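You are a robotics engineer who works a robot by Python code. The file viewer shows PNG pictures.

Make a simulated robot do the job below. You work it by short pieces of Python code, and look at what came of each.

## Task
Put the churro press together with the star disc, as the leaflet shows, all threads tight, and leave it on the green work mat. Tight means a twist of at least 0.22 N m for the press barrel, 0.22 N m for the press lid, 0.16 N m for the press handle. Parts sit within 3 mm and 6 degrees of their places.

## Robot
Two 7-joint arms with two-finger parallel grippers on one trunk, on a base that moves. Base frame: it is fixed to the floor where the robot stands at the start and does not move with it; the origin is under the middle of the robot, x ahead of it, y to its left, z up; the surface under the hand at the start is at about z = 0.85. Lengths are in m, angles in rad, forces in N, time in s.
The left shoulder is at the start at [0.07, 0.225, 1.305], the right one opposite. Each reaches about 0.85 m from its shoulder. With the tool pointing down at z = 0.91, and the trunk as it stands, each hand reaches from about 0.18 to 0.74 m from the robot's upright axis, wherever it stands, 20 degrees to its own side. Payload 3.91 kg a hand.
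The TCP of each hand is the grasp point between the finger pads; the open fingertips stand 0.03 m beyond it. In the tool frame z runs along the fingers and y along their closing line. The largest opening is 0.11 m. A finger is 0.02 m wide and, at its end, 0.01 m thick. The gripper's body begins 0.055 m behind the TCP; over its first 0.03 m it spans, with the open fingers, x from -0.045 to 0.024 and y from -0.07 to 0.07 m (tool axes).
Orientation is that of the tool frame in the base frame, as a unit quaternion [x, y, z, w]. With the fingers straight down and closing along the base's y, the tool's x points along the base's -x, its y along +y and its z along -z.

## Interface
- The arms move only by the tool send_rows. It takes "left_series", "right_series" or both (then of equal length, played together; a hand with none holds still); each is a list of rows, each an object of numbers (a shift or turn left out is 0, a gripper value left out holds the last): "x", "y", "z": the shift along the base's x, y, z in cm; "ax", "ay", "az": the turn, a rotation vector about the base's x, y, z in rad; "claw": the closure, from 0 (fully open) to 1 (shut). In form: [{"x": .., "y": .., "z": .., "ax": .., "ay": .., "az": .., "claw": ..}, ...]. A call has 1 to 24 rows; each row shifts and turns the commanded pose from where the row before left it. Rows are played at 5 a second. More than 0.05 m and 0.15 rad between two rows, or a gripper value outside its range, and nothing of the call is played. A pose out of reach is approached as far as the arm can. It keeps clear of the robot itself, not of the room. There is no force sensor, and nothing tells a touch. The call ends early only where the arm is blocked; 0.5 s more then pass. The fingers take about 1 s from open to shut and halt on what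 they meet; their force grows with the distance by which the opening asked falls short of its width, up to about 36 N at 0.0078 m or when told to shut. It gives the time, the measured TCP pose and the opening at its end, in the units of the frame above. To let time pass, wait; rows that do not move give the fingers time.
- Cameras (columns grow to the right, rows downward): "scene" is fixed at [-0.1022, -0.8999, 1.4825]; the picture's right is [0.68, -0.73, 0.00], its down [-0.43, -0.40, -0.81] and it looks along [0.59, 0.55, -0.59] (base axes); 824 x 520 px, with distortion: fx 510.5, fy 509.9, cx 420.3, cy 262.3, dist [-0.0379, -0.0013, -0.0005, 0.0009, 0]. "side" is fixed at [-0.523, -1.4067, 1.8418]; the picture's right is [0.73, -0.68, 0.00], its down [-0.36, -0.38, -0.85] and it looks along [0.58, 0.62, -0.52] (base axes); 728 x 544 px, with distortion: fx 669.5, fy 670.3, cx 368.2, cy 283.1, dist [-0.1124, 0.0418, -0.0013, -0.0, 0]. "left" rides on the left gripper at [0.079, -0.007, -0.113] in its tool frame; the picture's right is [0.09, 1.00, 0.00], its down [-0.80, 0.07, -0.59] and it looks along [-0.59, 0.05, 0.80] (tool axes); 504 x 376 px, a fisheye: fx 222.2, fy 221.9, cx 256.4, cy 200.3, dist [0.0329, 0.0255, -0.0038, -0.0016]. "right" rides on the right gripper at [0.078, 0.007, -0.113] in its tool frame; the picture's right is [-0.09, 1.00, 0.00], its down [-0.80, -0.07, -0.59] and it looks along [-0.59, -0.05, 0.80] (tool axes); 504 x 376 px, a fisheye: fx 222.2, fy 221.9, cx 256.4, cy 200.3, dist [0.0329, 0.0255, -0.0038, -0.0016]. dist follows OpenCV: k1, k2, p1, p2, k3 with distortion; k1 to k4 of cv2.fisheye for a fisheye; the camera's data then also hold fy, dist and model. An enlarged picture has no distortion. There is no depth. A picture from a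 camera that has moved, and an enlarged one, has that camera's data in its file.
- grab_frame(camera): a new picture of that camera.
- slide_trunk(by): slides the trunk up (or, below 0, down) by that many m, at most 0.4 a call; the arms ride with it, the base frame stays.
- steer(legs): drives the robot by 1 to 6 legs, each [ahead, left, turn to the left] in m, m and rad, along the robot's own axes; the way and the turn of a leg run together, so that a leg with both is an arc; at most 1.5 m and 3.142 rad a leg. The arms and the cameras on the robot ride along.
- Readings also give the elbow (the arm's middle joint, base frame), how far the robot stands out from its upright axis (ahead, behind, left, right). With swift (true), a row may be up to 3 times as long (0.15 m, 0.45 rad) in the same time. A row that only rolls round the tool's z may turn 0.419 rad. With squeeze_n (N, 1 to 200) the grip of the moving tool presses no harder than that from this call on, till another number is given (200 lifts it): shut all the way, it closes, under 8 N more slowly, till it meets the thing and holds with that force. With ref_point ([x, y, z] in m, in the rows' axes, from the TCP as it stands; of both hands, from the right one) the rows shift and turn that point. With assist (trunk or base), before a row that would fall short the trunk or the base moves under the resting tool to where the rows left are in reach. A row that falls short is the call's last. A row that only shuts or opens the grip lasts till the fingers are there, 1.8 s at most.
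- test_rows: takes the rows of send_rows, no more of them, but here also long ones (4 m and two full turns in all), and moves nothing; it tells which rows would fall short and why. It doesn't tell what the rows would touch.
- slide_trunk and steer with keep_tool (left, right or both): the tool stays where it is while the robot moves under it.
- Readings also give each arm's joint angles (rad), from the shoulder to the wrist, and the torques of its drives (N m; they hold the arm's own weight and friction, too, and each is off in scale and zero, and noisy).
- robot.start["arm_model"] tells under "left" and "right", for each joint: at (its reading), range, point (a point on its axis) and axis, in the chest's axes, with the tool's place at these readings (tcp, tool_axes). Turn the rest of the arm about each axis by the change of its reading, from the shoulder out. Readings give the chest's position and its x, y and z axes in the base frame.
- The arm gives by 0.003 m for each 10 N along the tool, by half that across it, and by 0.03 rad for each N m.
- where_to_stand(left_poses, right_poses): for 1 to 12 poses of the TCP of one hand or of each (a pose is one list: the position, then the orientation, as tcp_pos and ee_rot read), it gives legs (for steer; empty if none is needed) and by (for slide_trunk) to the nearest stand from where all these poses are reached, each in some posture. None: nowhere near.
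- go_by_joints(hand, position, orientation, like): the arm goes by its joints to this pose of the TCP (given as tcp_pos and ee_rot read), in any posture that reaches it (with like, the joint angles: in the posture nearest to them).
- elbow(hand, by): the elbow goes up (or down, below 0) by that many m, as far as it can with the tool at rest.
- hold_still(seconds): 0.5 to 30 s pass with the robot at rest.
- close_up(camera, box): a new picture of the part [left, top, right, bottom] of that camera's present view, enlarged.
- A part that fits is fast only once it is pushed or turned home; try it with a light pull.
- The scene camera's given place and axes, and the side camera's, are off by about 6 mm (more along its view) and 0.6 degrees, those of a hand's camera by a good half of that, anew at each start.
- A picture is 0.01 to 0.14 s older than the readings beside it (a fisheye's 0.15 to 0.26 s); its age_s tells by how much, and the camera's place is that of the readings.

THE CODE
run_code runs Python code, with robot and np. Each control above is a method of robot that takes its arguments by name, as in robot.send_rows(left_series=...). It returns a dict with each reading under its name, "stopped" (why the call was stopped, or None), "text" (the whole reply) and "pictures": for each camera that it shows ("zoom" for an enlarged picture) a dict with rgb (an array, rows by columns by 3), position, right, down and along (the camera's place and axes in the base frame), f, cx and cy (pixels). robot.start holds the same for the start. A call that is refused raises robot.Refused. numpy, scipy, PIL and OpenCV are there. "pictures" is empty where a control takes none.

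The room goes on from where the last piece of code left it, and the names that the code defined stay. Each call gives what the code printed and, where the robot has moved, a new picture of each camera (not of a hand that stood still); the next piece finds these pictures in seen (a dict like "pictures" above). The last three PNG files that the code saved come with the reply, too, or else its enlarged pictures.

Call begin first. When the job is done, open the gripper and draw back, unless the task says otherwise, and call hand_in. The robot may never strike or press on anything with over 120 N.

Request:
begin()

```text
The code runs in /workdir/runs/start0.
clock: 0.0
left_tcp_pos: [0.4979, 0.0428, 1.1255]
left_ee_rot: [0.0, 1.0, 0.002, -0.002]
left_width: 0.11
left_joint angles: [1.95, 0.291, -1.805, 1.539, -1.461, 0.363, 2.798]
left_joint torques: [23.19, 1.69, 10.04, -2.75, -0.06, 0.15, -0.06]
left_elbow: [0.3427, 0.2925, 1.4059]
right_tcp_pos: [0.4364, -0.4145, 1.1877]
right_ee_rot: [-0.001, 1.0, 0.001, 0.0]
right_width: 0.1103
right_joint angles: [-0.274, 2.244, 0.272, 1.794, -1.333, 0.609, 2.059]
right_joint torques: [10.9, 9.39, 5.87, -4.43, 0.0, 0.06, -0.05]
right_elbow: [0.1415, -0.4538, 1.4838]
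trunk travel left (down, up): [-0.8, 0.14]
robot x, y, heading: [-0.003, 0.0014, 0.002]
stands out: [0.545, 0.265, 0.36, 0.536]
chest position: [0.0047, -0.0015, 1.3042]
chest axes: [[1.0, 0.0, -0.004], [0.0, 1.0, 0.0015], [0.004, -0.0015, 1.0]]
at 0 s; pictures: scene, right, left, side
```

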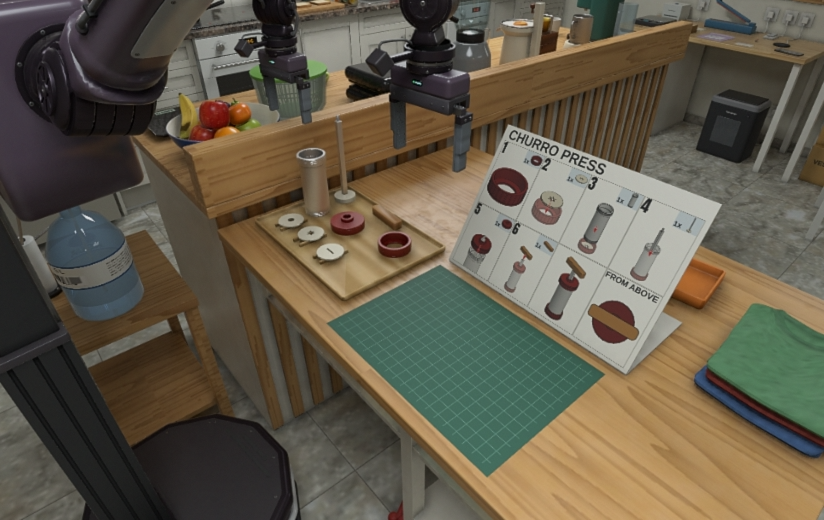

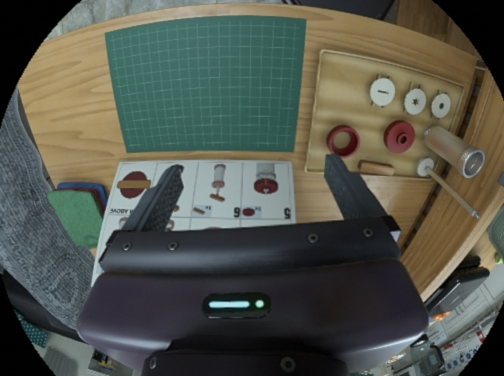

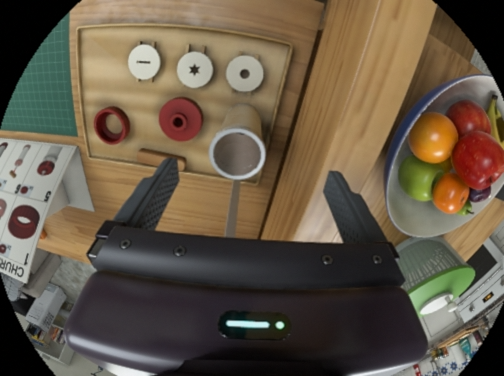

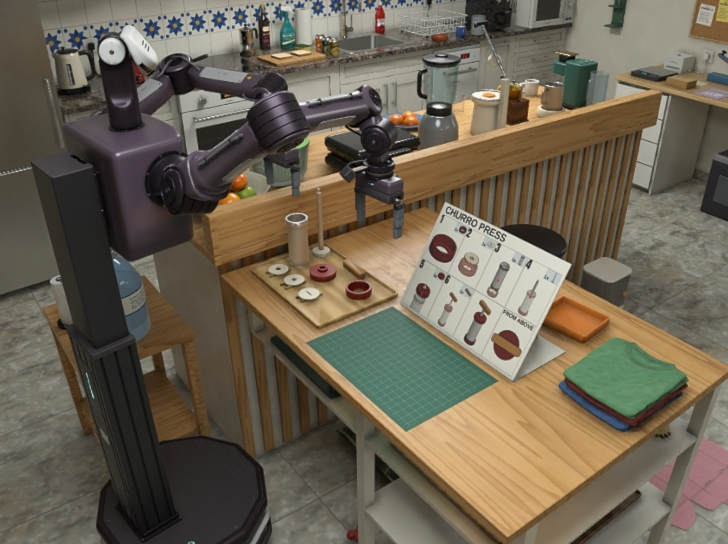

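```python
from PIL import Image
import cv2
def save(p,name):
    Image.fromarray(p['rgb'] if isinstance(p,dict) else p).save(name)
r=robot.close_up(camera='scene',box=[440,115,730,380]); save(r['pictures']['zoom'],'a.png'); print(r['text'])
print({k:(v if k!='rgb' else v.shape) for k,v in r['pictures']['zoom'].items()})
r=robot.close_up(camera='scene',box=[250,105,450,305]); save(r['pictures']['zoom'],'b.png')
r=robot.close_up(camera='left',box=[70,10,300,190]); save(r['pictures']['zoom'],'c.png')
print(robot.start.keys())
print(robot.start['arm_model'])
```

```text
1.92 times; it has an f, cx and cy of its own
{'position': array([-0.1022, -0.8999,  1.4825]), 'right': array([ 0.6784, -0.7347,  0.    ]), 'down': array([-0.4311, -0.398 , -0.8098]), 'along': array([ 0.595 ,  0.5493, -0.5867]), 'f': 979.1, 'cx': 91.2, 'cy': 287.3, 'age_s': 0.128, 'rgb': (517, 824, 3)}
dict_keys(['stopped', 'text', 'clock', 'left_tcp_pos', 'left_ee_rot', 'left_width', 'left_joint angles', 'left_joint torques', 'left_elbow', 'right_tcp_pos', 'right_ee_rot', 'right_width', 'right_joint angles', 'right_joint torques', 'right_elbow', 'trunk travel left (down, up)', 'robot x, y, heading', 'stands out', 'chest position', 'chest axes', 'pictures', 'arm_model'])
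{'left': {'at': [1.95023, 0.29077, -1.8045, 1.5399, -1.46119, 0.36373, 2.79776], 'range': [[-1.15192, 2.96706], [-0.40143, 2.56563], [-2.56563, 2.56563], [0.03491, 2.51327], [-1.46608, 1.46608], [-2.00713, 2.00713], [-3.00197, 3.00197]], 'point': [[0.0647, 0.157, 0.0002], [0.0647, 0.227, 0.0001], [0.1447, 0.2528, 0.0323], [0.3382, 0.2945, 0.1053], [0.4619, 0.0378, 0.0847], [0.4875, 0.0467, 0.0147], [0.4879, 0.0466, -0.0403]], 'axis': [[0.0, -1.0, 0.0015], [-0.3742, 0.0014, 0.9274], [-0.8884, -0.2872, -0.358], [0.3024, 0.2204, -0.9273], [-0.8773, -0.3159, -0.3612], [-0.3372, 0.9414, -0.0042], [-0.007, 0.0019, 1.0]], 'slides': [False, False, False, False, False, False, False], 'tcp': [0.4888, 0.0463, -0.1753], 'tool_axes': [[-1.0, -0.0001, -0.007], [-0.0001, 1.0, -0.0019], [0.007, -0.0019, -1.0]]}, 'right': {'at': [-0.27332, 2.24537, 0.27314, 1.7949, -1.33361, 0.60912, 2.05966], 'range': [[-1.15192, 2.96706], [-0.40143, 2.56563], [-2.56563, 2.56563], [0.03491, 2.51327], [-1.46608, 1.46608], [-2.00713, 2.00713], [-3.00197, 3.00197]], 'point': [[0.0647, -0.153, 0.0007], [0.0647, -0.223, 0.0008], [0.0797, -0.2932, 0.0551], [0.1343, -0.4537, 0.1807], [0.4049, -0.372, 0.1392], [0.4255, -0.4099, 0.0779], [0.4259, -0.41, 0.0229]], 'axis': [[0.0, -1.0, 0.0015], [-0.9639, 0.0004, 0.2661], [0.1662, -0.7801, 0.6032], [-0.0598, 0.6026, 0.7958], [0.3807, -0.7232, 0.5762], [0.8829, 0.4696, 0.0061], [0.0077, -0.0016, -1.0]], 'slides': [False, False, False, False, False, False, False], 'tcp': [0.427, -0.4102, -0.1121], 'tool_axes': [[-1.0, 0.0, -0.0077], [0.0, 1.0, -0.0016], [0.0077, -0.0016, -1.0]]}}
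at 0 s; pictures: a.png, b.png, c.png
```

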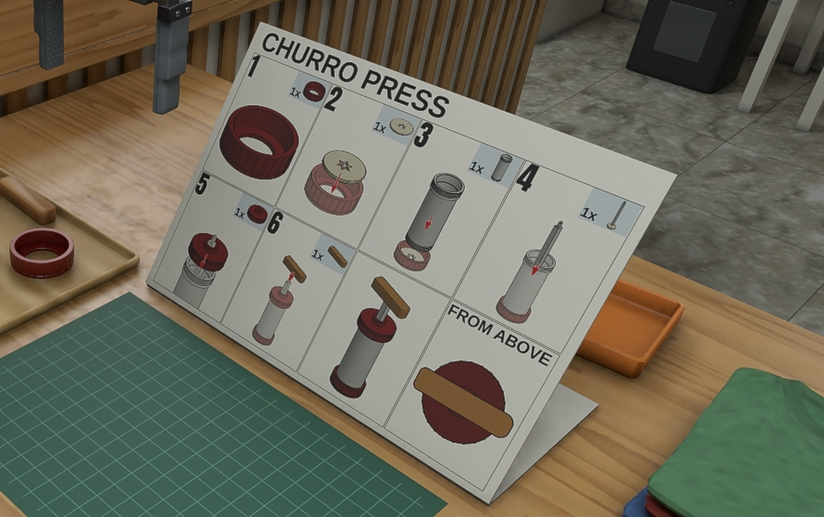

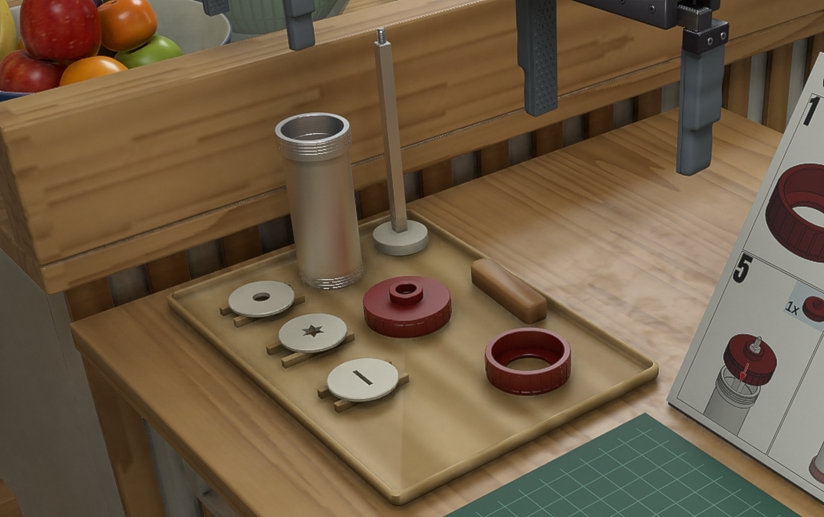

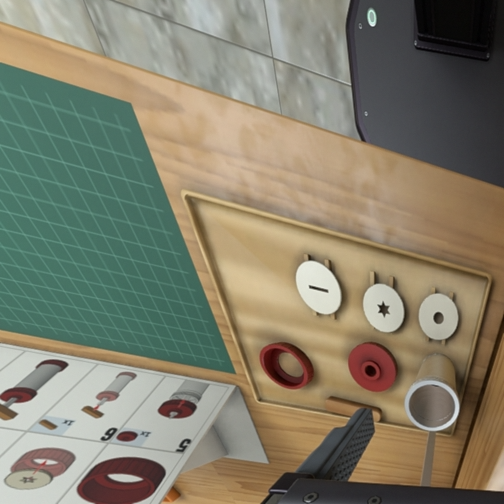

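```python
r=robot.close_up(camera='scene',box=[480,140,630,260]); save(r['pictures']['zoom'],'a.png'); print(r['text'])
r=robot.close_up(camera='scene',box=[450,200,600,325]); save(r['pictures']['zoom'],'b.png')
r=robot.close_up(camera='scene',box=[565,180,720,355]); save(r['pictures']['zoom'],'c.png')
```

```text
4.27 times; it has an f, cx and cy of its own
at 0 s; pictures: a.png, b.png, c.png
```

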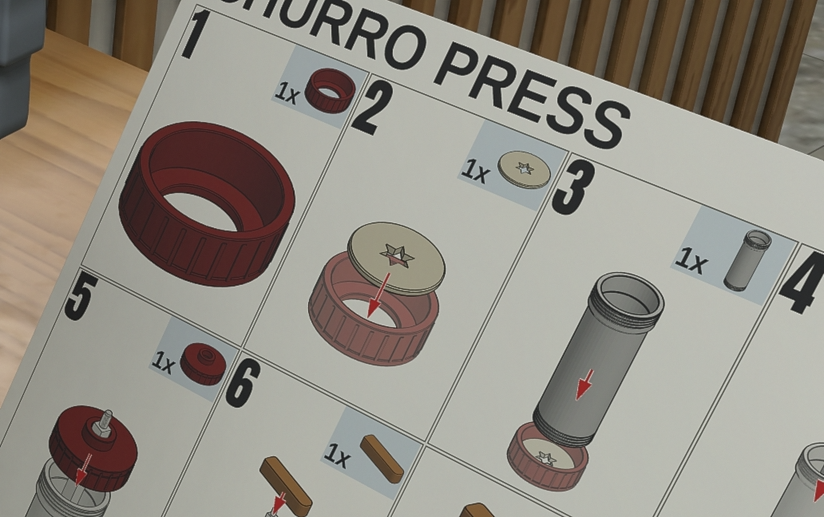

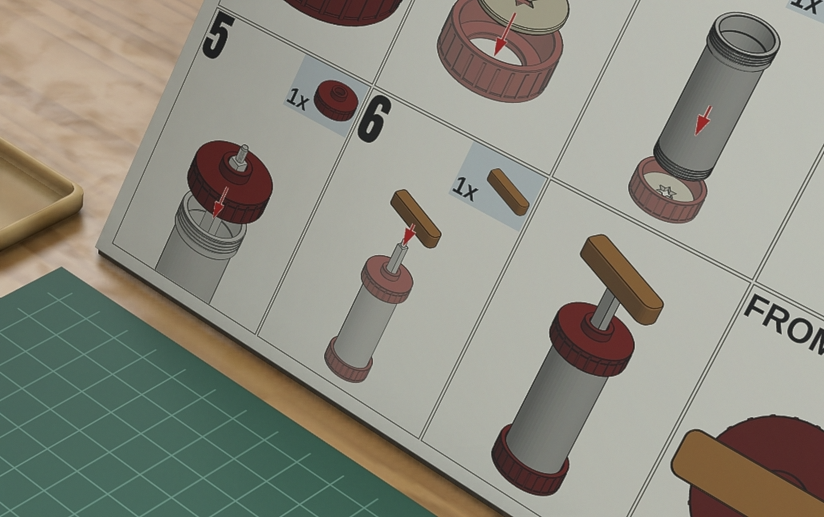

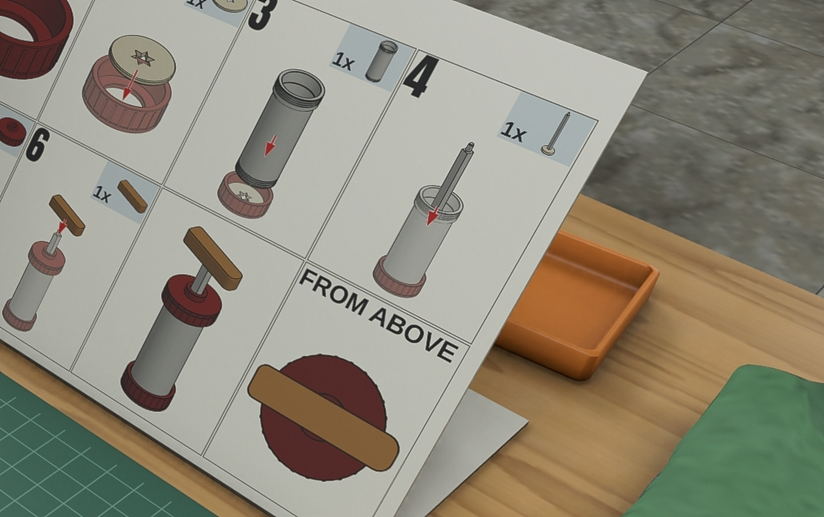

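```python
r=robot.close_up(camera='scene',box=[275,110,385,220]); save(r['pictures']['zoom'],'a.png'); print(r['text'])
r=robot.close_up(camera='scene',box=[310,185,440,270]); save(r['pictures']['zoom'],'b.png')
r=robot.close_up(camera='scene',box=[260,195,370,275]); save(r['pictures']['zoom'],'c.png')
```

```text
4.66 times; it has an f, cx and cy of its own
at 0 s; pictures: a.png, b.png, c.png
```

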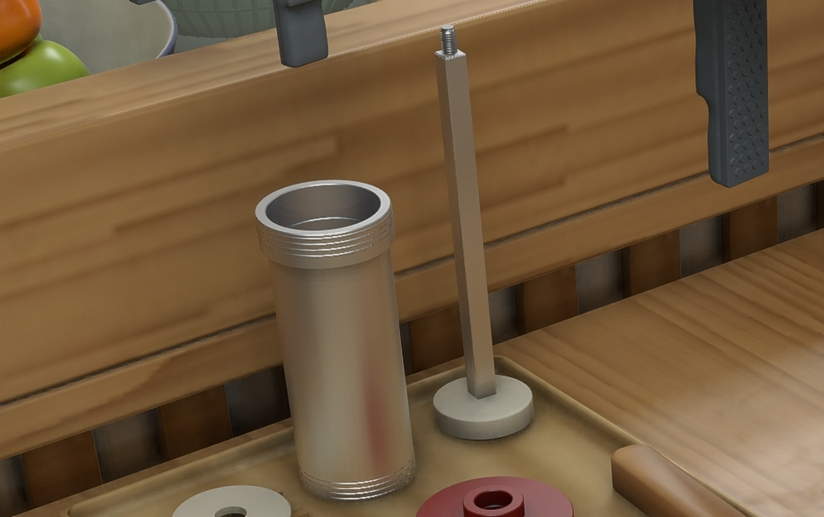

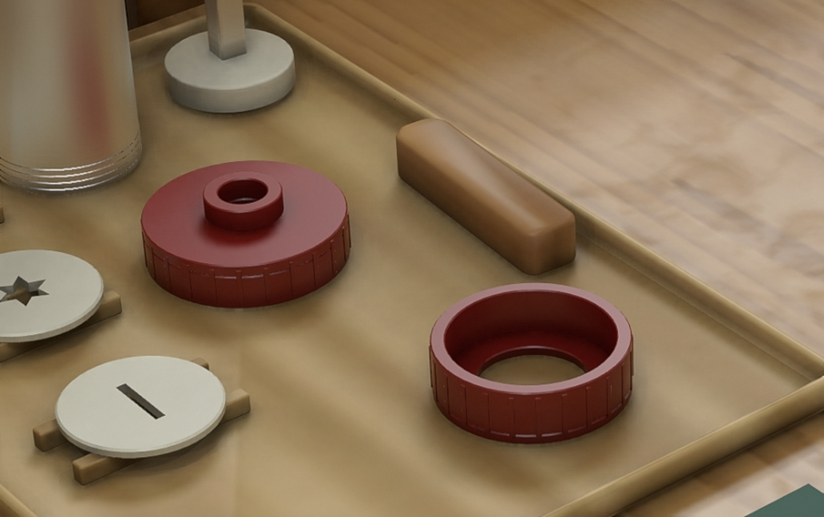

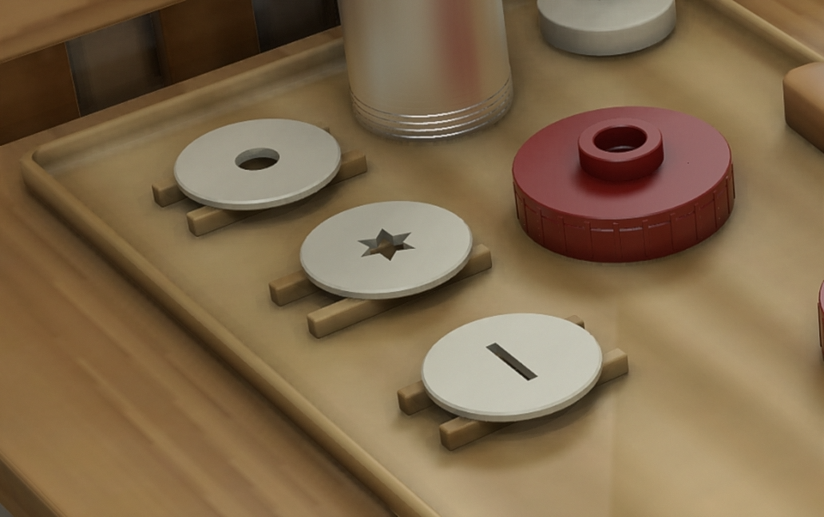

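```python
from scipy.spatial.transform import Rotation as R
P0=robot.start['pictures']
for k,p in P0.items(): print(k,{a:(b if a!='rgb' else b.shape) for a,b in p.items()})
def Kof(p): return np.array([[p['f'],0,p['cx']],[0,p.get('fy',p['f']),p['cy']],[0,0,1.]])
def Rof(p): return np.array([p['right'],p['down'],p['along']]).T
def ray(p,uv):
    uv=np.array(uv,float).reshape(-1,1,2)
    if 'dist' in p and p.get('dist') is not None:
        if 'fish' in str(p.get('model')):
            n=cv2.fisheye.undistortPoints(uv,Kof(p),np.array(p['dist'],float)[:4])
        else:
            n=cv2.undistortPoints(uv,Kof(p),np.array(p['dist'],float))
        n=n.reshape(-1,2)
    else:
        n=(uv.reshape(-1,2)-[p['cx'],p['cy']])/p['f']
    d=np.c_[n,np.ones(len(n))]@Rof(p).T
    d/=np.linalg.norm(d,axis=1)[:,None]
    return d[0] if len(d)==1 else d
def proj(p,X):
    X=np.array(X,float).reshape(-1,3)
    c=(X-p['position'])@Rof(p)
    if 'dist' in p and p.get('dist') is not None:
        if 'fish' in str(p.get('model')):
            uv,_=cv2.fisheye.projectPoints(c.reshape(-1,1,3),np.zeros(3),np.zeros(3),Kof(p),np.array(p['dist'],float)[:4])
        else:
            uv,_=cv2.projectPoints(c.reshape(-1,1,3),np.zeros(3),np.zeros(3),Kof(p),np.array(p['dist'],float))
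        uv=uv.reshape(-1,2)
    else:
        uv=c[:,:2]/c[:,2:]*p['f']+[p['cx'],p['cy']]
    return uv[0] if len(uv)==1 else uv
def onz(p,uv,z):
    d=ray(p,uv); o=np.array(p['position'])
    if d.ndim==1: return o+d*(z-o[2])/d[2]
    return o+d*((z-o[2])/d[:,2])[:,None]
def tri(*obs):
    A=np.zeros((3,3));b=np.zeros(3)
    for p,uv in obs:
        d=ray(p,uv);M=np.eye(3)-np.outer(d,d);A+=M;b+=M@p['position']
    X=np.linalg.solve(A,b)
    res=[np.linalg.norm(np.cross(X-p['position'],ray(p,uv))) for p,uv in obs]
    return X,np.round(res,4)
np.set_printoptions(precision=4,suppress=True,linewidth=150)
S,L,Rr,Sd=P0['scene'],P0['left'],P0['right'],P0['side']
print('star',tri((S,(311,233)),(L,(195,69)),(Rr,(415,101))))
print('slot',tri((S,(331,252)),(L,(143.5,62)),(Rr,(382.5,91.5))))
print('round',tri((S,(290.5,220)),(L,(244.5,73.5)),(Rr,(442,105))))
print('ring',tri((S,(395,240.5)),(L,(111,125.5)),(Rr,(343,140))))
print('lid',tri((S,(348,215)),(L,(179,122)),(Rr,(402,138))))
print('barrel',tri((S,(311,154)),(L,(237,155)),(Rr,(472,162))))
print('rodtip',tri((S,(339,116)),(Rr,(478,216))))
print('mat',tri((S,(328,323)),(Rr,(306,19))),tri((S,(441,266)),(Rr,(294,151))),tri((S,(604,375)),(Rr,(126,152))),tri((S,(487,476)),(Rr,(105,32))))
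```

```text
scene {'position': array([-0.1022, -0.8999,  1.4825]), 'right': array([ 0.6784, -0.7347,  0.    ]), 'down': array([-0.4311, -0.398 , -0.8098]), 'along': array([ 0.595 ,  0.5493, -0.5867]), 'f': 510.5, 'cx': 420.3, 'cy': 262.3, 'fy': 509.9, 'dist': array([-0.0379, -0.0013, -0.0005,  0.0009,  0.    ]), 'model': 'radial', 'age_s': 0.128, 'rgb': (520, 824, 3)}
right {'position': array([ 0.358 , -0.4069,  1.3016]), 'right': array([0.0879, 0.9961, 0.0025]), 'down': array([ 0.8007, -0.0721,  0.5947]), 'along': array([ 0.5926, -0.0503, -0.804 ]), 'f': 222.2, 'cx': 256.4, 'cy': 200.3, 'fy': 221.9, 'dist': array([ 0.0329,  0.0255, -0.0038, -0.0016]), 'model': 'fisheye', 'age_s': 0.178, 'rgb': (376, 504, 3)}
left {'position': array([0.4181, 0.0356, 1.2397]), 'right': array([-8.840e-02,  9.961e-01,  4.000e-04]), 'down': array([0.8018, 0.0709, 0.5933]), 'along': array([ 0.591 ,  0.0528, -0.805 ]), 'f': 222.2, 'cx': 256.4, 'cy': 200.3, 'fy': 221.9, 'dist': array([ 0.0329,  0.0255, -0.0038, -0.0016]), 'model': 'fisheye', 'age_s': 0.248, 'rgb': (376, 504, 3)}
side {'position': array([-0.523 , -1.4067,  1.8418]), 'right': array([ 0.73  , -0.6834,  0.    ]), 'down': array([-0.357 , -0.3814, -0.8527]), 'along': array([ 0.5827,  0.6225, -0.5225]), 'f': 669.5, 'cx': 368.2, 'cy': 283.1, 'fy': 670.3, 'dist': array([-0.1124,  0.0418, -0.0013, -0.    ,  0.    ]), 'model': 'radial', 'age_s': 0.112, 'rgb': (544, 728, 3)}
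star (array([ 0.4424, -0.062 ,  0.8615]), array([0.0008, 0.0006, 0.0011]))
slot (array([ 0.4269, -0.1518,  0.8613]), array([0.0008, 0.0005, 0.0009]))
round (array([0.4455, 0.0197, 0.8622]), array([0.0008, 0.001 , 0.0003]))
ring (array([ 0.5374, -0.2331,  0.869 ]), array([0.0033, 0.0018, 0.004 ]))
lid (array([ 0.5296, -0.0883,  0.8779]), array([0.0036, 0.0016, 0.0042]))
barrel (array([0.5285, 0.0223, 0.9978]), array([0.0023, 0.0022, 0.0037]))
rodtip (array([ 0.5984, -0.0021,  1.0776]), array([0.0011, 0.0011]))
mat (array([ 0.2899, -0.3084,  0.8456]), array([0.0003, 0.0003])) (array([ 0.5682, -0.3393,  0.84  ]), array([0.0011, 0.0011])) (array([ 0.5184, -0.7384,  0.8451]), array([0.0014, 0.0014])) (array([ 0.2429, -0.7044,  0.8443]), array([0.0001, 0.0001]))
at 0 s; pictures: none, as the robot has not moved
```

```python
zt=0.845
print('table edge',onz(S,[(221,231),(300,327),(400,430),(480,513)],zt))
print('leaflet base',onz(S,[(449,260),(626,373),(682,322)],zt))
print('leaf top',tri((S,(507,124)),(Sd,(445,201))),tri((S,(721,205)),(Sd,(572,263))))
print('tray',onz(S,[(255,221),(346,299),(445,248),(350,188)],zt+0.012))
print('wall top',tri((S,(185,152)),(Sd,(208,219))),tri((S,(208,218)),(Sd,(220,265))),tri((S,(690,23)),(Sd,(661,95))))
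r=robot.close_up(camera='side',box=[60,300,500,544]); save(r['pictures']['zoom'],'a.png'); print(r['text'])
r=robot.close_up(camera='side',box=[320,80,450,250]); save(r['pictures']['zoom'],'b.png')
r=robot.close_up(camera='scene',box=[340,0,500,180]); save(r['pictures']['zoom'],'c.png')
```

```text
table edge [[ 0.3193  0.1248  0.845 ]
 [ 0.2487 -0.2785  0.845 ]
 [ 0.2152 -0.5662  0.845 ]
 [ 0.1948 -0.7292  0.845 ]]
leaflet base [[ 0.5922 -0.3425  0.845 ]
 [ 0.5453 -0.763   0.845 ]
 [ 0.7337 -0.786   0.845 ]]
leaf top (array([ 0.7063, -0.3823,  1.1218]), array([0.0037, 0.0037])) (array([ 0.6792, -0.7837,  1.1128]), array([0.001, 0.001]))
tray [[ 0.3893  0.0858  0.857 ]
 [ 0.3487 -0.2912  0.857 ]
 [ 0.6075 -0.3177  0.857 ]
 [ 0.6512  0.0463  0.857 ]]
wall top (array([0.2357, 0.0007, 1.0975]), array([0.0095, 0.0095])) (array([ 0.2473, -0.0017,  0.9556]), array([0.0069, 0.0069])) (array([ 2.46  , -0.1498,  1.0358]), array([0.0103, 0.0103]))
1.60 times; it has an f, cx and cy of its own
at 0 s; pictures: a.png, b.png, c.png
```

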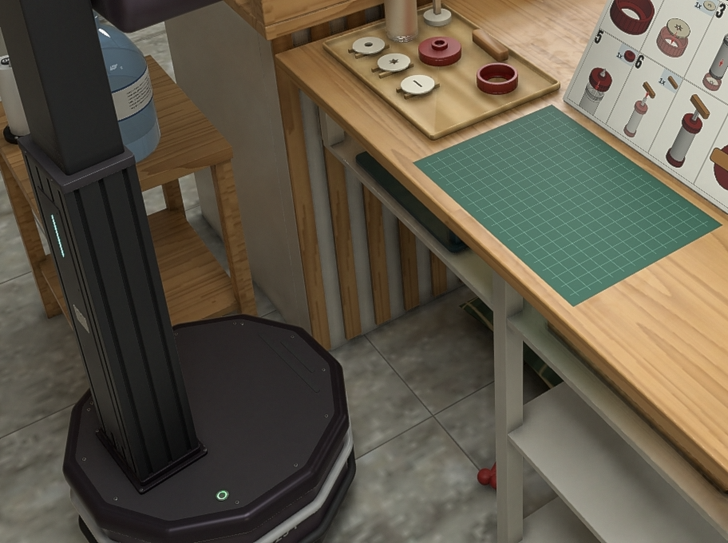

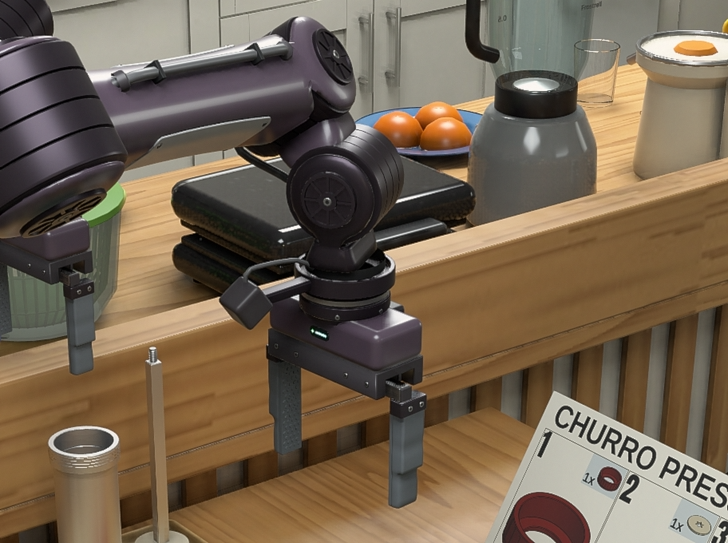

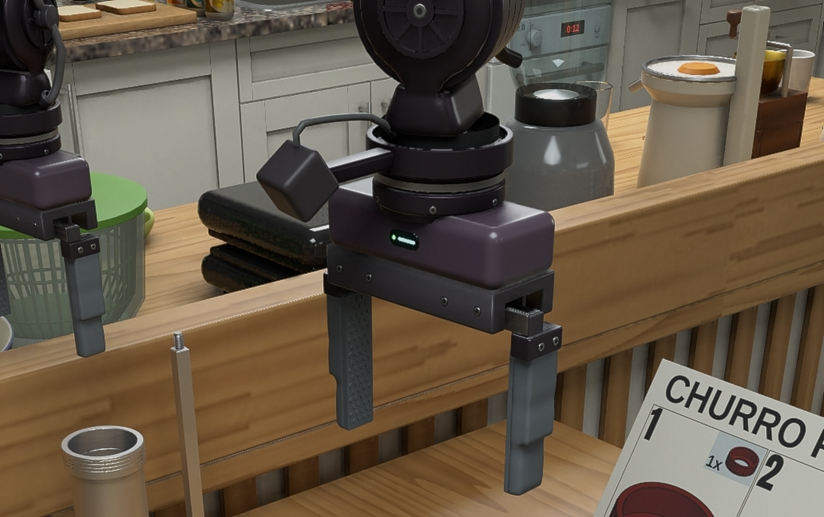

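```python
from scipy.optimize import least_squares
AM=robot.start['arm_model']
st=robot.start
def upd(r):
    global st
    st=r; return r
def fk_chest(h,q,allp=False):
    m=AM[h]; Rm=np.eye(3); t=np.zeros(3); pts=[]
    for i in range(7):
        a=np.array(m['axis'][i]);a/=np.linalg.norm(a);p=np.array(m['point'][i])
        pts.append(Rm@p+t)
        Ri=R.from_rotvec(a*(q[i]-m['at'][i])).as_matrix()
        t=t+Rm@(p-Ri@p); Rm=Rm@Ri
    T=np.array(m['tool_axes']).T
    pos=Rm@np.array(m['tcp'])+t
    return (pos,Rm@T,pts) if allp else (pos,Rm@T)
def chest(): return np.array(st['chest position']),np.array(st['chest axes']).T
def fk(h,q,ch=None):
    c,C=ch or chest(); p,Rm,pts=fk_chest(h,q,True); return C@p+c,C@Rm,[C@x+c for x in pts]
for h in ('left','right'):
    print(fk(h,st[h+'_joint angles']),st[h+'_tcp_pos'])
def ik(h,pos,Rt,q0,ch=None,w=0.003):
    rg=np.array(AM[h]['range']); mid=rg.mean(1); hw=(rg[:,1]-rg[:,0])/2
    def f(q):
        p,Rm,_=fk(h,q,ch)
        return np.r_[(p-pos)*5,R.from_matrix(Rm@Rt.T).as_rotvec(),w*((q-mid)/hw)**3]
    s=least_squares(f,np.clip(q0,rg[:,0]+1e-3,rg[:,1]-1e-3),bounds=(rg[:,0],rg[:,1]))
    return s.x,np.linalg.norm(s.fun[:6]),np.min(np.minimum(s.x-rg[:,0],rg[:,1]-s.x))
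RD=np.diag([-1.,1,-1])
def Rz(a): return R.from_rotvec([0,0,a]).as_matrix()
def Ry(a): return R.from_rotvec([0,a,0]).as_matrix()
def down(yaw): return Rz(yaw)@RD
def side(az,tilt): # pointing toward azimuth az, tilt below the horizontal, camera on top
    z=np.array([np.cos(az)*np.cos(tilt),np.sin(az)*np.cos(tilt),-np.sin(tilt)])
    x=np.array([np.cos(az)*np.sin(tilt),np.sin(az)*np.sin(tilt),np.cos(tilt)])
    return np.array([x,np.cross(z,x),z]).T
print(robot.test_rows(left_series=[{'ax':0,'az':-1.0}])['text'])
```

```text
(array([0.4932, 0.0453, 1.1269]), array([[-1.    , -0.0015,  0.0036],
       [-0.0015,  1.    , -0.0002],
       [-0.0036, -0.0002, -1.    ]]), [array([0.0694, 0.1555, 1.3044]), array([0.0694, 0.2255, 1.3044]), array([0.1495, 0.2513, 1.3363]), array([0.3433, 0.2929, 1.4085]), array([0.4673, 0.0364, 1.387 ]), array([0.4926, 0.0454, 1.3169]), array([0.4928, 0.0454, 1.2619])]) [0.4979, 0.0428, 1.1255]
(array([ 0.4312, -0.4119,  1.1892]), array([[-1.    ,  0.0008,  0.0032],
       [ 0.0008,  1.    ,  0.0012],
       [-0.0032,  0.0012, -1.    ]]), [array([ 0.0694, -0.1545,  1.3044]), array([ 0.0694, -0.2245,  1.3044]), array([ 0.0846, -0.2949,  1.3584]), array([ 0.1398, -0.4557,  1.4833]), array([ 0.4103, -0.3744,  1.4407]), array([ 0.4306, -0.4122,  1.3792]), array([ 0.4307, -0.4121,  1.3242])]) [0.4364, -0.4145, 1.1877]
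every row is in reach
at 0 s; pictures: scene, side
```

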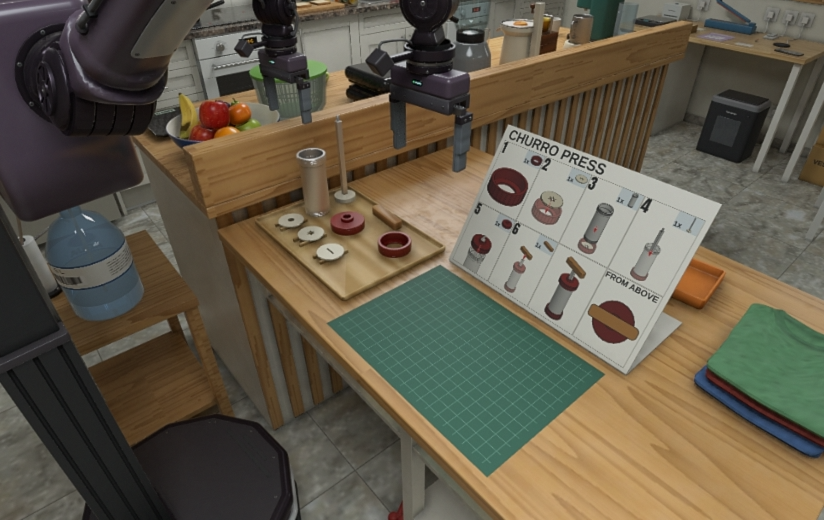

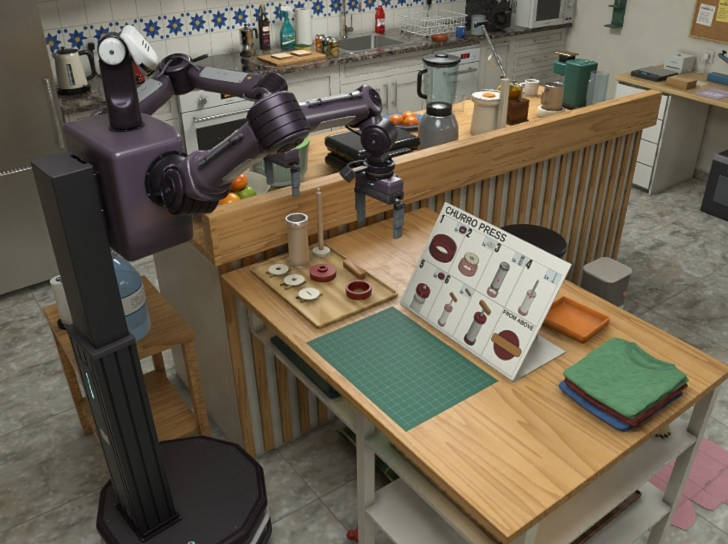

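```python
rng=np.random.default_rng(0)
def best(h,pos,Rt,ch,n=6,free7=False):
    rg=np.array(AM[h]['range']);out=[]
    q0=np.array([0.6,0.9,-0.5 if h=='left' else 0.3,1.5,-0.7,0.3,0])
    for i in range(n):
        q,e,m=ik(h,np.array(pos),Rt,q0+rng.normal(0,0.6,7)*(i>0),ch)
        if free7: m=np.min(np.minimum(q-rg[:,0],rg[:,1]-q)[:6])
        out.append((e>0.01,-m,e,q))
    out.sort(key=lambda x:(x[0],x[1])); b=out[0]
    return 'FAIL %.3f'%b[2] if b[0] else 'm=%.2f q=%s elbow=%s'%(-b[1],np.round(b[3],2),np.round(fk(h,b[3],ch)[2][3],2))
def evalopt(bx,by,hd,cz,W,H,A,az):
    ch=(np.array([bx,by,cz]),Rz(hd)); print('--- base',bx,by,hd,cz,W)
    for nm,p in [('ring',(0.537,-0.233,0.885)),('disc',(0.442,-0.062,0.89)),('barrel',(0.53,0.02,1.0)),('rod',(0.6,0,1.06)),('rodup',(0.6,0,1.15)),('A0',(*A,0.88)),('A1',(*A,1.0)),('A2',(*A,1.11)),('A3',(*A,1.23))]:
        print(nm,best(W,p,down(0),ch,4,True))
    print('hold ring',best(H,(*A,0.87),side(az,0.55),ch))
    print('hold barrel',best(H,(*A,0.93),side(az,0.1),ch))
    print('hold rod',best(H,(*A,1.04),side(az,0.0),ch))
evalopt(-0.02,-0.30,0,1.305,'left','right',(0.42,-0.43),1.0)
evalopt(0.0,-0.08,0,1.305,'right','left',(0.40,-0.39),-1.0)
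```

```text
--- base -0.02 -0.3 0 1.305 left
ring m=0.26 q=[ 0.47 -0.14 -0.33  1.2   0.21 -1.7   0.15] elbow=[ 0.2  -0.12  1.05]
disc m=0.29 q=[ 1.42  0.81 -1.87  1.62 -1.17 -0.12  2.38] elbow=[0.26 0.13 1.27]
barrel m=0.22 q=[ 1.8   0.75 -2.1   1.34 -1.24  0.25  2.16] elbow=[0.27 0.12 1.35]
rod m=0.20 q=[ 1.87  0.44 -2.26  0.95 -1.27  0.54  2.06] elbow=[0.31 0.04 1.38]
rodup m=0.11 q=[ 2.08  0.36 -2.46  0.95 -1.3   0.78  2.05] elbow=[0.3  0.02 1.43]
A0 m=0.07 q=[ 0.36 -0.33 -0.71  1.2   0.04 -1.68  0.73] elbow=[ 0.16 -0.18  1.05]
A1 m=0.16 q=[ 1.68 -0.25 -1.87  1.17 -1.31  0.22  3.  ] elbow=[ 0.33 -0.16  1.33]
A2 m=0.04 q=[ 1.91 -0.23 -1.77  1.21 -1.43  0.41  3.  ] elbow=[ 0.32 -0.16  1.4 ]
A3 m=0.12 q=[ 2.33 -0.29 -1.96  1.17 -1.31  0.91  3.  ] elbow=[ 0.25 -0.18  1.5 ]
hold ring m=0.71 q=[ 0.62  1.1  -1.47  1.8  -0.03  0.1  -2.29] elbow=[ 0.14 -0.78  1.18]
hold barrel m=0.74 q=[ 0.49  1.1  -1.46  1.74  0.4   0.48 -2.26] elbow=[ 0.12 -0.78  1.17]
hold rod m=0.50 q=[ 0.45  1.29 -1.27  2.02  0.37  0.43 -2.19] elbow=[ 0.09 -0.81  1.22]
--- base 0.0 -0.08 0 1.305 right
ring m=0.25 q=[ 0.36 -0.02 -0.26  1.38  0.44 -1.76 -0.18] elbow=[ 0.19 -0.29  1.03]
disc m=0.22 q=[ 1.39  0.12 -1.85  1.37 -1.24 -0.12  2.83] elbow=[ 0.36 -0.32  1.25]
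barrel m=0.03 q=[ 0.68 -0.37 -0.6   1.11  0.41 -1.89  0.29] elbow=[ 0.25 -0.18  1.1 ]
rod m=0.00 q=[ 1.31 -0.4  -0.02  0.27 -1.18 -1.65  1.57] elbow=[ 0.34 -0.19  1.25]
rodup FAIL 0.083
A0 m=0.31 q=[ 1.26  1.12 -1.74  1.8  -1.16 -0.23  2.21] elbow=[ 0.2  -0.56  1.26]
A1 m=0.35 q=[-0.8   2.22  0.42  2.06 -0.95  0.18  2.49] elbow=[ 0.21 -0.54  1.42]
A2 m=0.32 q=[-0.44  2.25  0.39  2.11 -1.11  0.44  2.5 ] elbow=[ 0.16 -0.53  1.47]
A3 m=0.16 q=[-0.17  2.41  0.38  2.02 -1.23  0.77  2.4 ] elbow=[ 0.12 -0.5   1.53]
hold ring m=0.25 q=[ 0.74 -0.15 -1.73  1.14  0.09 -0.49 -2.15] elbow=[0.26 0.08 1.09]
hold barrel m=0.29 q=[ 0.65 -0.11 -1.78  1.14  0.56 -0.16 -2.34] elbow=[0.24 0.1  1.07]
hold rod m=0.36 q=[ 0.82 -0.04 -1.79  1.44  0.6  -0.34 -2.34] elbow=[0.28 0.11 1.1 ]
at 0 s; pictures: none, as the robot has not moved
```

```python
evalopt(-0.04,-0.36,-0.35,1.40,'left','right',(0.41,-0.42),0.5)
evalopt(-0.04,-0.42,-0.25,1.36,'left','right',(0.41,-0.42),1.0)
print(tri((Sd,(365,440)),(S,(412,445))))
```

```text
--- base -0.04 -0.36 -0.35 1.4 left
ring m=0.52 q=[ 0.26  0.14  0.25  1.22 -0.79 -1.48  0.86] elbow=[ 0.21 -0.16  1.12]
disc m=0.51 q=[ 0.54  1.29 -1.17  1.55 -0.96 -0.23  2.05] elbow=[0.25 0.08 1.32]
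barrel m=0.28 q=[ 1.22  1.36 -1.61  1.31 -1.19  0.03  1.88] elbow=[0.27 0.08 1.37]
rod m=0.19 q=[ 1.62  1.13 -1.97  1.05 -1.28  0.19  1.86] elbow=[0.32 0.03 1.4 ]
rodup m=0.33 q=[-0.79  2.24  0.16  1.27 -0.97  0.64  2.16] elbow=[ 0.32 -0.    1.52]
A0 m=0.40 q=[ 0.11  0.   -0.24  1.42 -0.63 -1.52  1.22] elbow=[ 0.15 -0.19  1.1 ]
A1 m=0.13 q=[ 0.14  0.06 -0.47  1.76  0.38 -1.88  0.44] elbow=[ 0.16 -0.18  1.11]
A2 FAIL 0.153
A3 FAIL 0.452
hold ring m=0.74 q=[ 0.64  0.34 -1.74  1.31  0.3  -0.27 -2.21] elbow=[ 0.08 -0.73  1.17]
hold barrel m=0.68 q=[ 0.5   0.34 -1.71  1.24  0.69  0.12 -2.33] elbow=[ 0.05 -0.72  1.15]
hold rod m=0.59 q=[ 0.6   0.49 -1.69  1.62  0.69 -0.01 -2.41] elbow=[ 0.04 -0.76  1.17]
--- base -0.04 -0.42 -0.25 1.36 left
ring m=0.39 q=[ 0.29  0.07  0.32  1.31 -0.62 -1.62  0.55] elbow=[ 0.19 -0.22  1.08]
disc m=0.43 q=[ 0.83  1.32 -1.38  1.52 -1.04 -0.14  1.96] elbow=[0.22 0.04 1.3 ]
barrel m=0.20 q=[ 1.52  1.25 -1.85  1.15 -1.26  0.12  1.74] elbow=[0.26 0.03 1.35]
rod m=0.15 q=[ 1.74  0.96 -2.14  0.82 -1.32  0.36  1.7 ] elbow=[ 0.32 -0.03  1.38]
rodup m=0.18 q=[-0.88  2.39  0.15  1.07 -0.96  0.84  2.04] elbow=[ 0.31 -0.06  1.49]
A0 m=0.35 q=[ 0.05  0.02 -0.41  1.6   0.43 -1.66  0.23] elbow=[ 0.11 -0.23  1.06]
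A1 m=0.12 q=[ 1.97  0.28 -2.44  1.84 -0.76  0.2  -3.  ] elbow=[ 0.36 -0.21  1.46]
A2 m=0.25 q=[ 2.21  0.38 -2.32  1.94 -0.93  0.39 -3.  ] elbow=[ 0.33 -0.18  1.52]
A3 FAIL 0.557
hold ring m=0.74 q=[ 0.81  0.4  -1.75  1.37 -0.03  0.   -2.26] elbow=[ 0.14 -0.8   1.16]
hold barrel m=0.73 q=[ 0.71  0.44 -1.75  1.34  0.37  0.36 -2.27] elbow=[ 0.12 -0.8   1.15]
hold rod m=0.73 q=[ 0.79  0.59 -1.66  1.67  0.32  0.26 -2.27] elbow=[ 0.11 -0.84  1.18]
(array([ 0.3396, -0.4709,  0.5793]), array([0.0014, 0.0014]))
at 0 s; pictures: none, as the robot has not moved
```

```python
r=upd(robot.slide_trunk(by=0.06)); print(r['text'])
r=upd(robot.steer(legs=[[-0.04,-0.42,0],[0,0,-0.25]])); print(r['text'])
```

```text
clock: 1.3
left_tcp_pos: [0.497, 0.0423, 1.1852]
left_ee_rot: [0.0, 1.0, 0.002, -0.002]
left_width: 0.11
left_joint angles: [1.95, 0.288, -1.806, 1.539, -1.459, 0.365, 2.8]
left_joint torques: [23.78, 2.18, 10.27, -2.4, -0.16, 0.24, -0.05]
left_elbow: [0.3424, 0.2912, 1.4676]
right_tcp_pos: [0.437, -0.414, 1.247]
right_ee_rot: [-0.001, 1.0, 0.002, -0.001]
right_width: 0.1103
right_joint angles: [-0.274, 2.243, 0.272, 1.796, -1.333, 0.609, 2.059]
right_joint torques: [11.33, 9.82, 6.21, -4.58, -0.1, 0.17, -0.09]
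right_elbow: [0.1403, -0.4547, 1.5422]
trunk travel left (down, up): [-0.86, 0.08]
robot x, y, heading: [-0.003, 0.0014, 0.002]
stands out: [0.546, 0.265, 0.359, 0.537]
chest position: [0.006, -0.0043, 1.3651]
chest axes: [[1.0, 0.0, -0.0042], [0.0, 1.0, 0.0017], [0.0042, -0.0017, 1.0]]
clock: 5.7
left_tcp_pos: [0.4493, -0.4989, 1.1855]
left_ee_rot: [0.127, 0.992, 0.002, 0.0]
left_width: 0.11
left_joint angles: [1.951, 0.29, -1.806, 1.539, -1.461, 0.365, 2.798]
left_joint torques: [23.25, 2.31, 9.57, -2.59, 0.07, 0.11, -0.1]
left_elbow: [0.3654, -0.2151, 1.469]
right_tcp_pos: [0.277, -0.9248, 1.2473]
right_ee_rot: [0.126, 0.992, 0.002, 0.0]
right_width: 0.1103
right_joint angles: [-0.274, 2.246, 0.274, 1.794, -1.333, 0.611, 2.059]
right_joint torques: [10.34, 9.77, 6.23, -4.24, 0.07, 0.15, -0.03]
right_elbow: [-0.0198, -0.8896, 1.5448]
trunk travel left (down, up): [-0.86, 0.08]
robot x, y, heading: [-0.0453, -0.4159, -0.253]
stands out: [0.545, 0.265, 0.359, 0.537]
chest position: [-0.0393, -0.4189, 1.3648]
chest axes: [[0.9683, -0.2498, -0.0038], [0.2498, 0.9683, 0.0019], [0.0032, -0.0028, 1.0]]
at 6 s; pictures: scene, right, left, side
```

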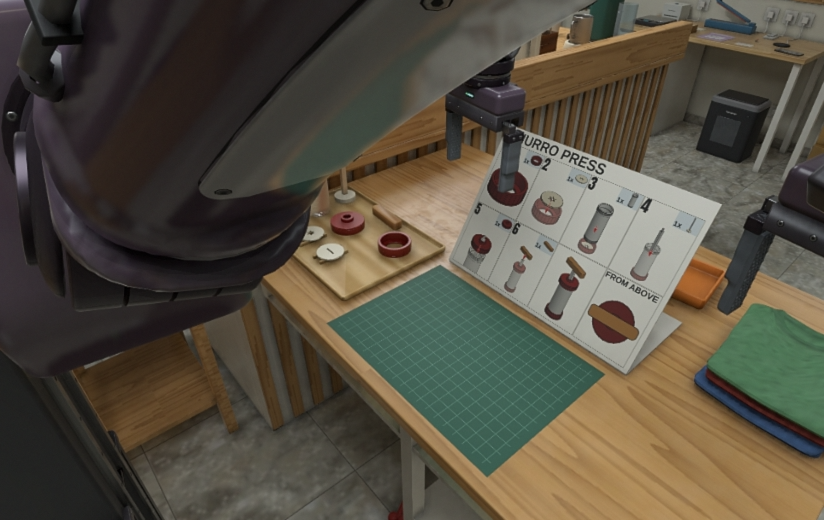

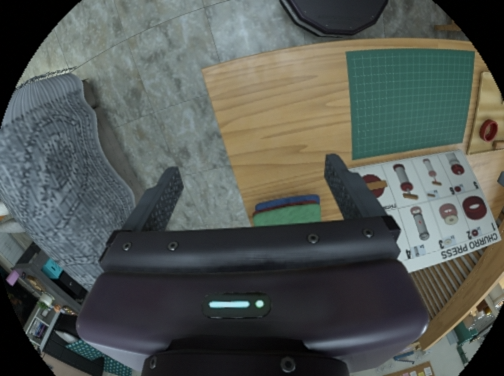

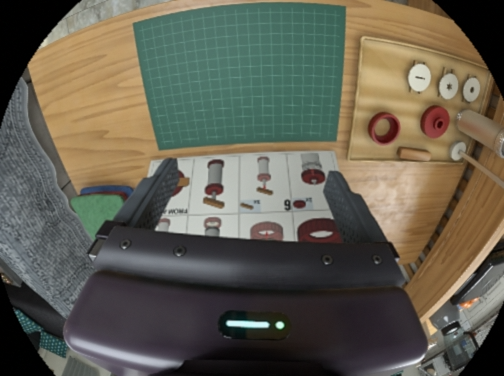

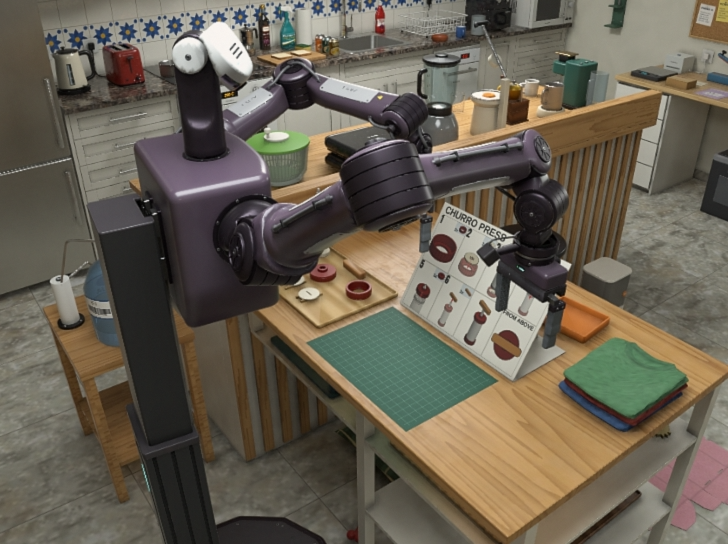

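```python
def pose(h,r=None):
    r=r or st
    return np.array(r[h+'_tcp_pos'],float),R.from_quat(r[h+'_ee_rot']).as_matrix()
cmd={h:pose(h) for h in ('left','right')}
def mkrows(p0,R0,p1,R1,step=0.02,astep=0.1,n=None,rv=None):
    d=np.array(p1)-p0
    if rv is None: rv=R.from_matrix(R1@R0.T).as_rotvec()
    if n is None: n=max(1,int(np.ceil(max(np.linalg.norm(d)/step,np.linalg.norm(rv)/astep)-1e-9)))
    return [dict(x=float(d[0]*100/n),y=float(d[1]*100/n),z=float(d[2]*100/n),ax=float(rv[0]/n),ay=float(rv[1]/n),az=float(rv[2]/n)) for i in range(n)]
def applyrows(h,rows):
    p,Rm=cmd[h]
    for w in rows:
        p=p+np.array([w.get('x',0),w.get('y',0),w.get('z',0)])/100
        Rm=R.from_rotvec([w.get('ax',0),w.get('ay',0),w.get('az',0)]).as_matrix()@Rm
    cmd[h]=(p,Rm)
def err(h):
    p,Rm=pose(h); return (p-cmd[h][0])*1000,R.from_matrix(Rm@cmd[h][1].T).as_rotvec()*1000
def show(h):
    p,Rm=pose(h);e=err(h)
    print(h,'t=%.1f'%st['clock'],'pos',p,'w',st[h+'_width'],'err mm',np.round(e[0],1),'mrad',np.round(e[1],0),'q',np.round(st[h+'_joint angles'],2),'tau',np.round(st[h+'_joint torques'],2))
def send(h,rows,quiet=False,**kw):
    for i in range(0,len(rows),24):
        r=upd(robot.send_rows(**{h+'_series':rows[i:i+24]},**kw))
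        if r['stopped']:
            print('STOPPED',r['stopped'],r['text']); cmd[h]=pose(h); raise RuntimeError('stopped')
        applyrows(h,rows[i:i+24])
        extra=[l for l in r['text'].split('\n') if not any(l.startswith(k) for k in ('clock','left_','right_','trunk travel','robot x','stands out','chest '))]
        if extra: print('NOTE',extra)
    if not quiet: show(h)
    return r
def move(h,p=None,Rm=None,step=0.02,astep=0.1,rv=None,quiet=False,**kw):
    p0,R0=cmd[h]
    p=p0 if p is None else np.array(p,float); Rm=R0 if Rm is None else Rm
    return send(h,mkrows(p0,R0,p,Rm,step,astep,rv=rv),quiet,**kw)
def grip(h,w,n=1,**kw):
    return send(h,[{'claw':float(np.clip(1-w/0.11,0,1))}]+[{}]*(n-1),**kw)
r=move('left',(0.42,-0.45,1.03),down(-0.25))
print(r['pictures'].keys())
z=robot.close_up(camera='left',box=[156,10,356,210])['pictures']['zoom']; print({k:(v if k!='rgb' else v.shape) for k,v in z.items()}); save(z,'a.png')
print({k:(v if k!='rgb' else v.shape) for k,v in r['pictures']['left'].items()})
print(repr(r['left_tcp_pos']),repr(r['left_ee_rot']))
```

```text
NOTE ["left joints allow a turn about the tool's z of: [6.109, -0.175]"]
left t=8.7 pos [ 0.4214 -0.4487  1.0312] w 0.11 err mm [1.4 1.3 1.2] mrad [ 4. -0. -5.] q [ 1.76  0.41 -2.03  1.75 -1.16  0.11  2.89] tau [22.8   0.85  9.84 -1.43 -0.1   0.23 -0.06]
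dict_keys([])
{'position': array([ 0.3426, -0.4362,  1.1472]), 'right': array([0.164 , 0.9864, 0.0031]), 'down': array([ 0.7941, -0.1338,  0.5928]), 'along': array([ 0.5851, -0.0948, -0.8054]), 'f': 406.4, 'cx': 252.9, 'cy': 482.6, 'age_s': 0.24, 'rgb': (504, 504, 3)}
Traceback (most recent call last):
  File "code10", line 41, in <module>
    print({k:(v if k!='rgb' else v.shape) for k,v in r['pictures']['left'].items()})
                                                     ~~~~~~~~~~~~~^^^^^^^^
KeyError: 'left'
at 9 s; pictures: scene, left, side, a.png
```

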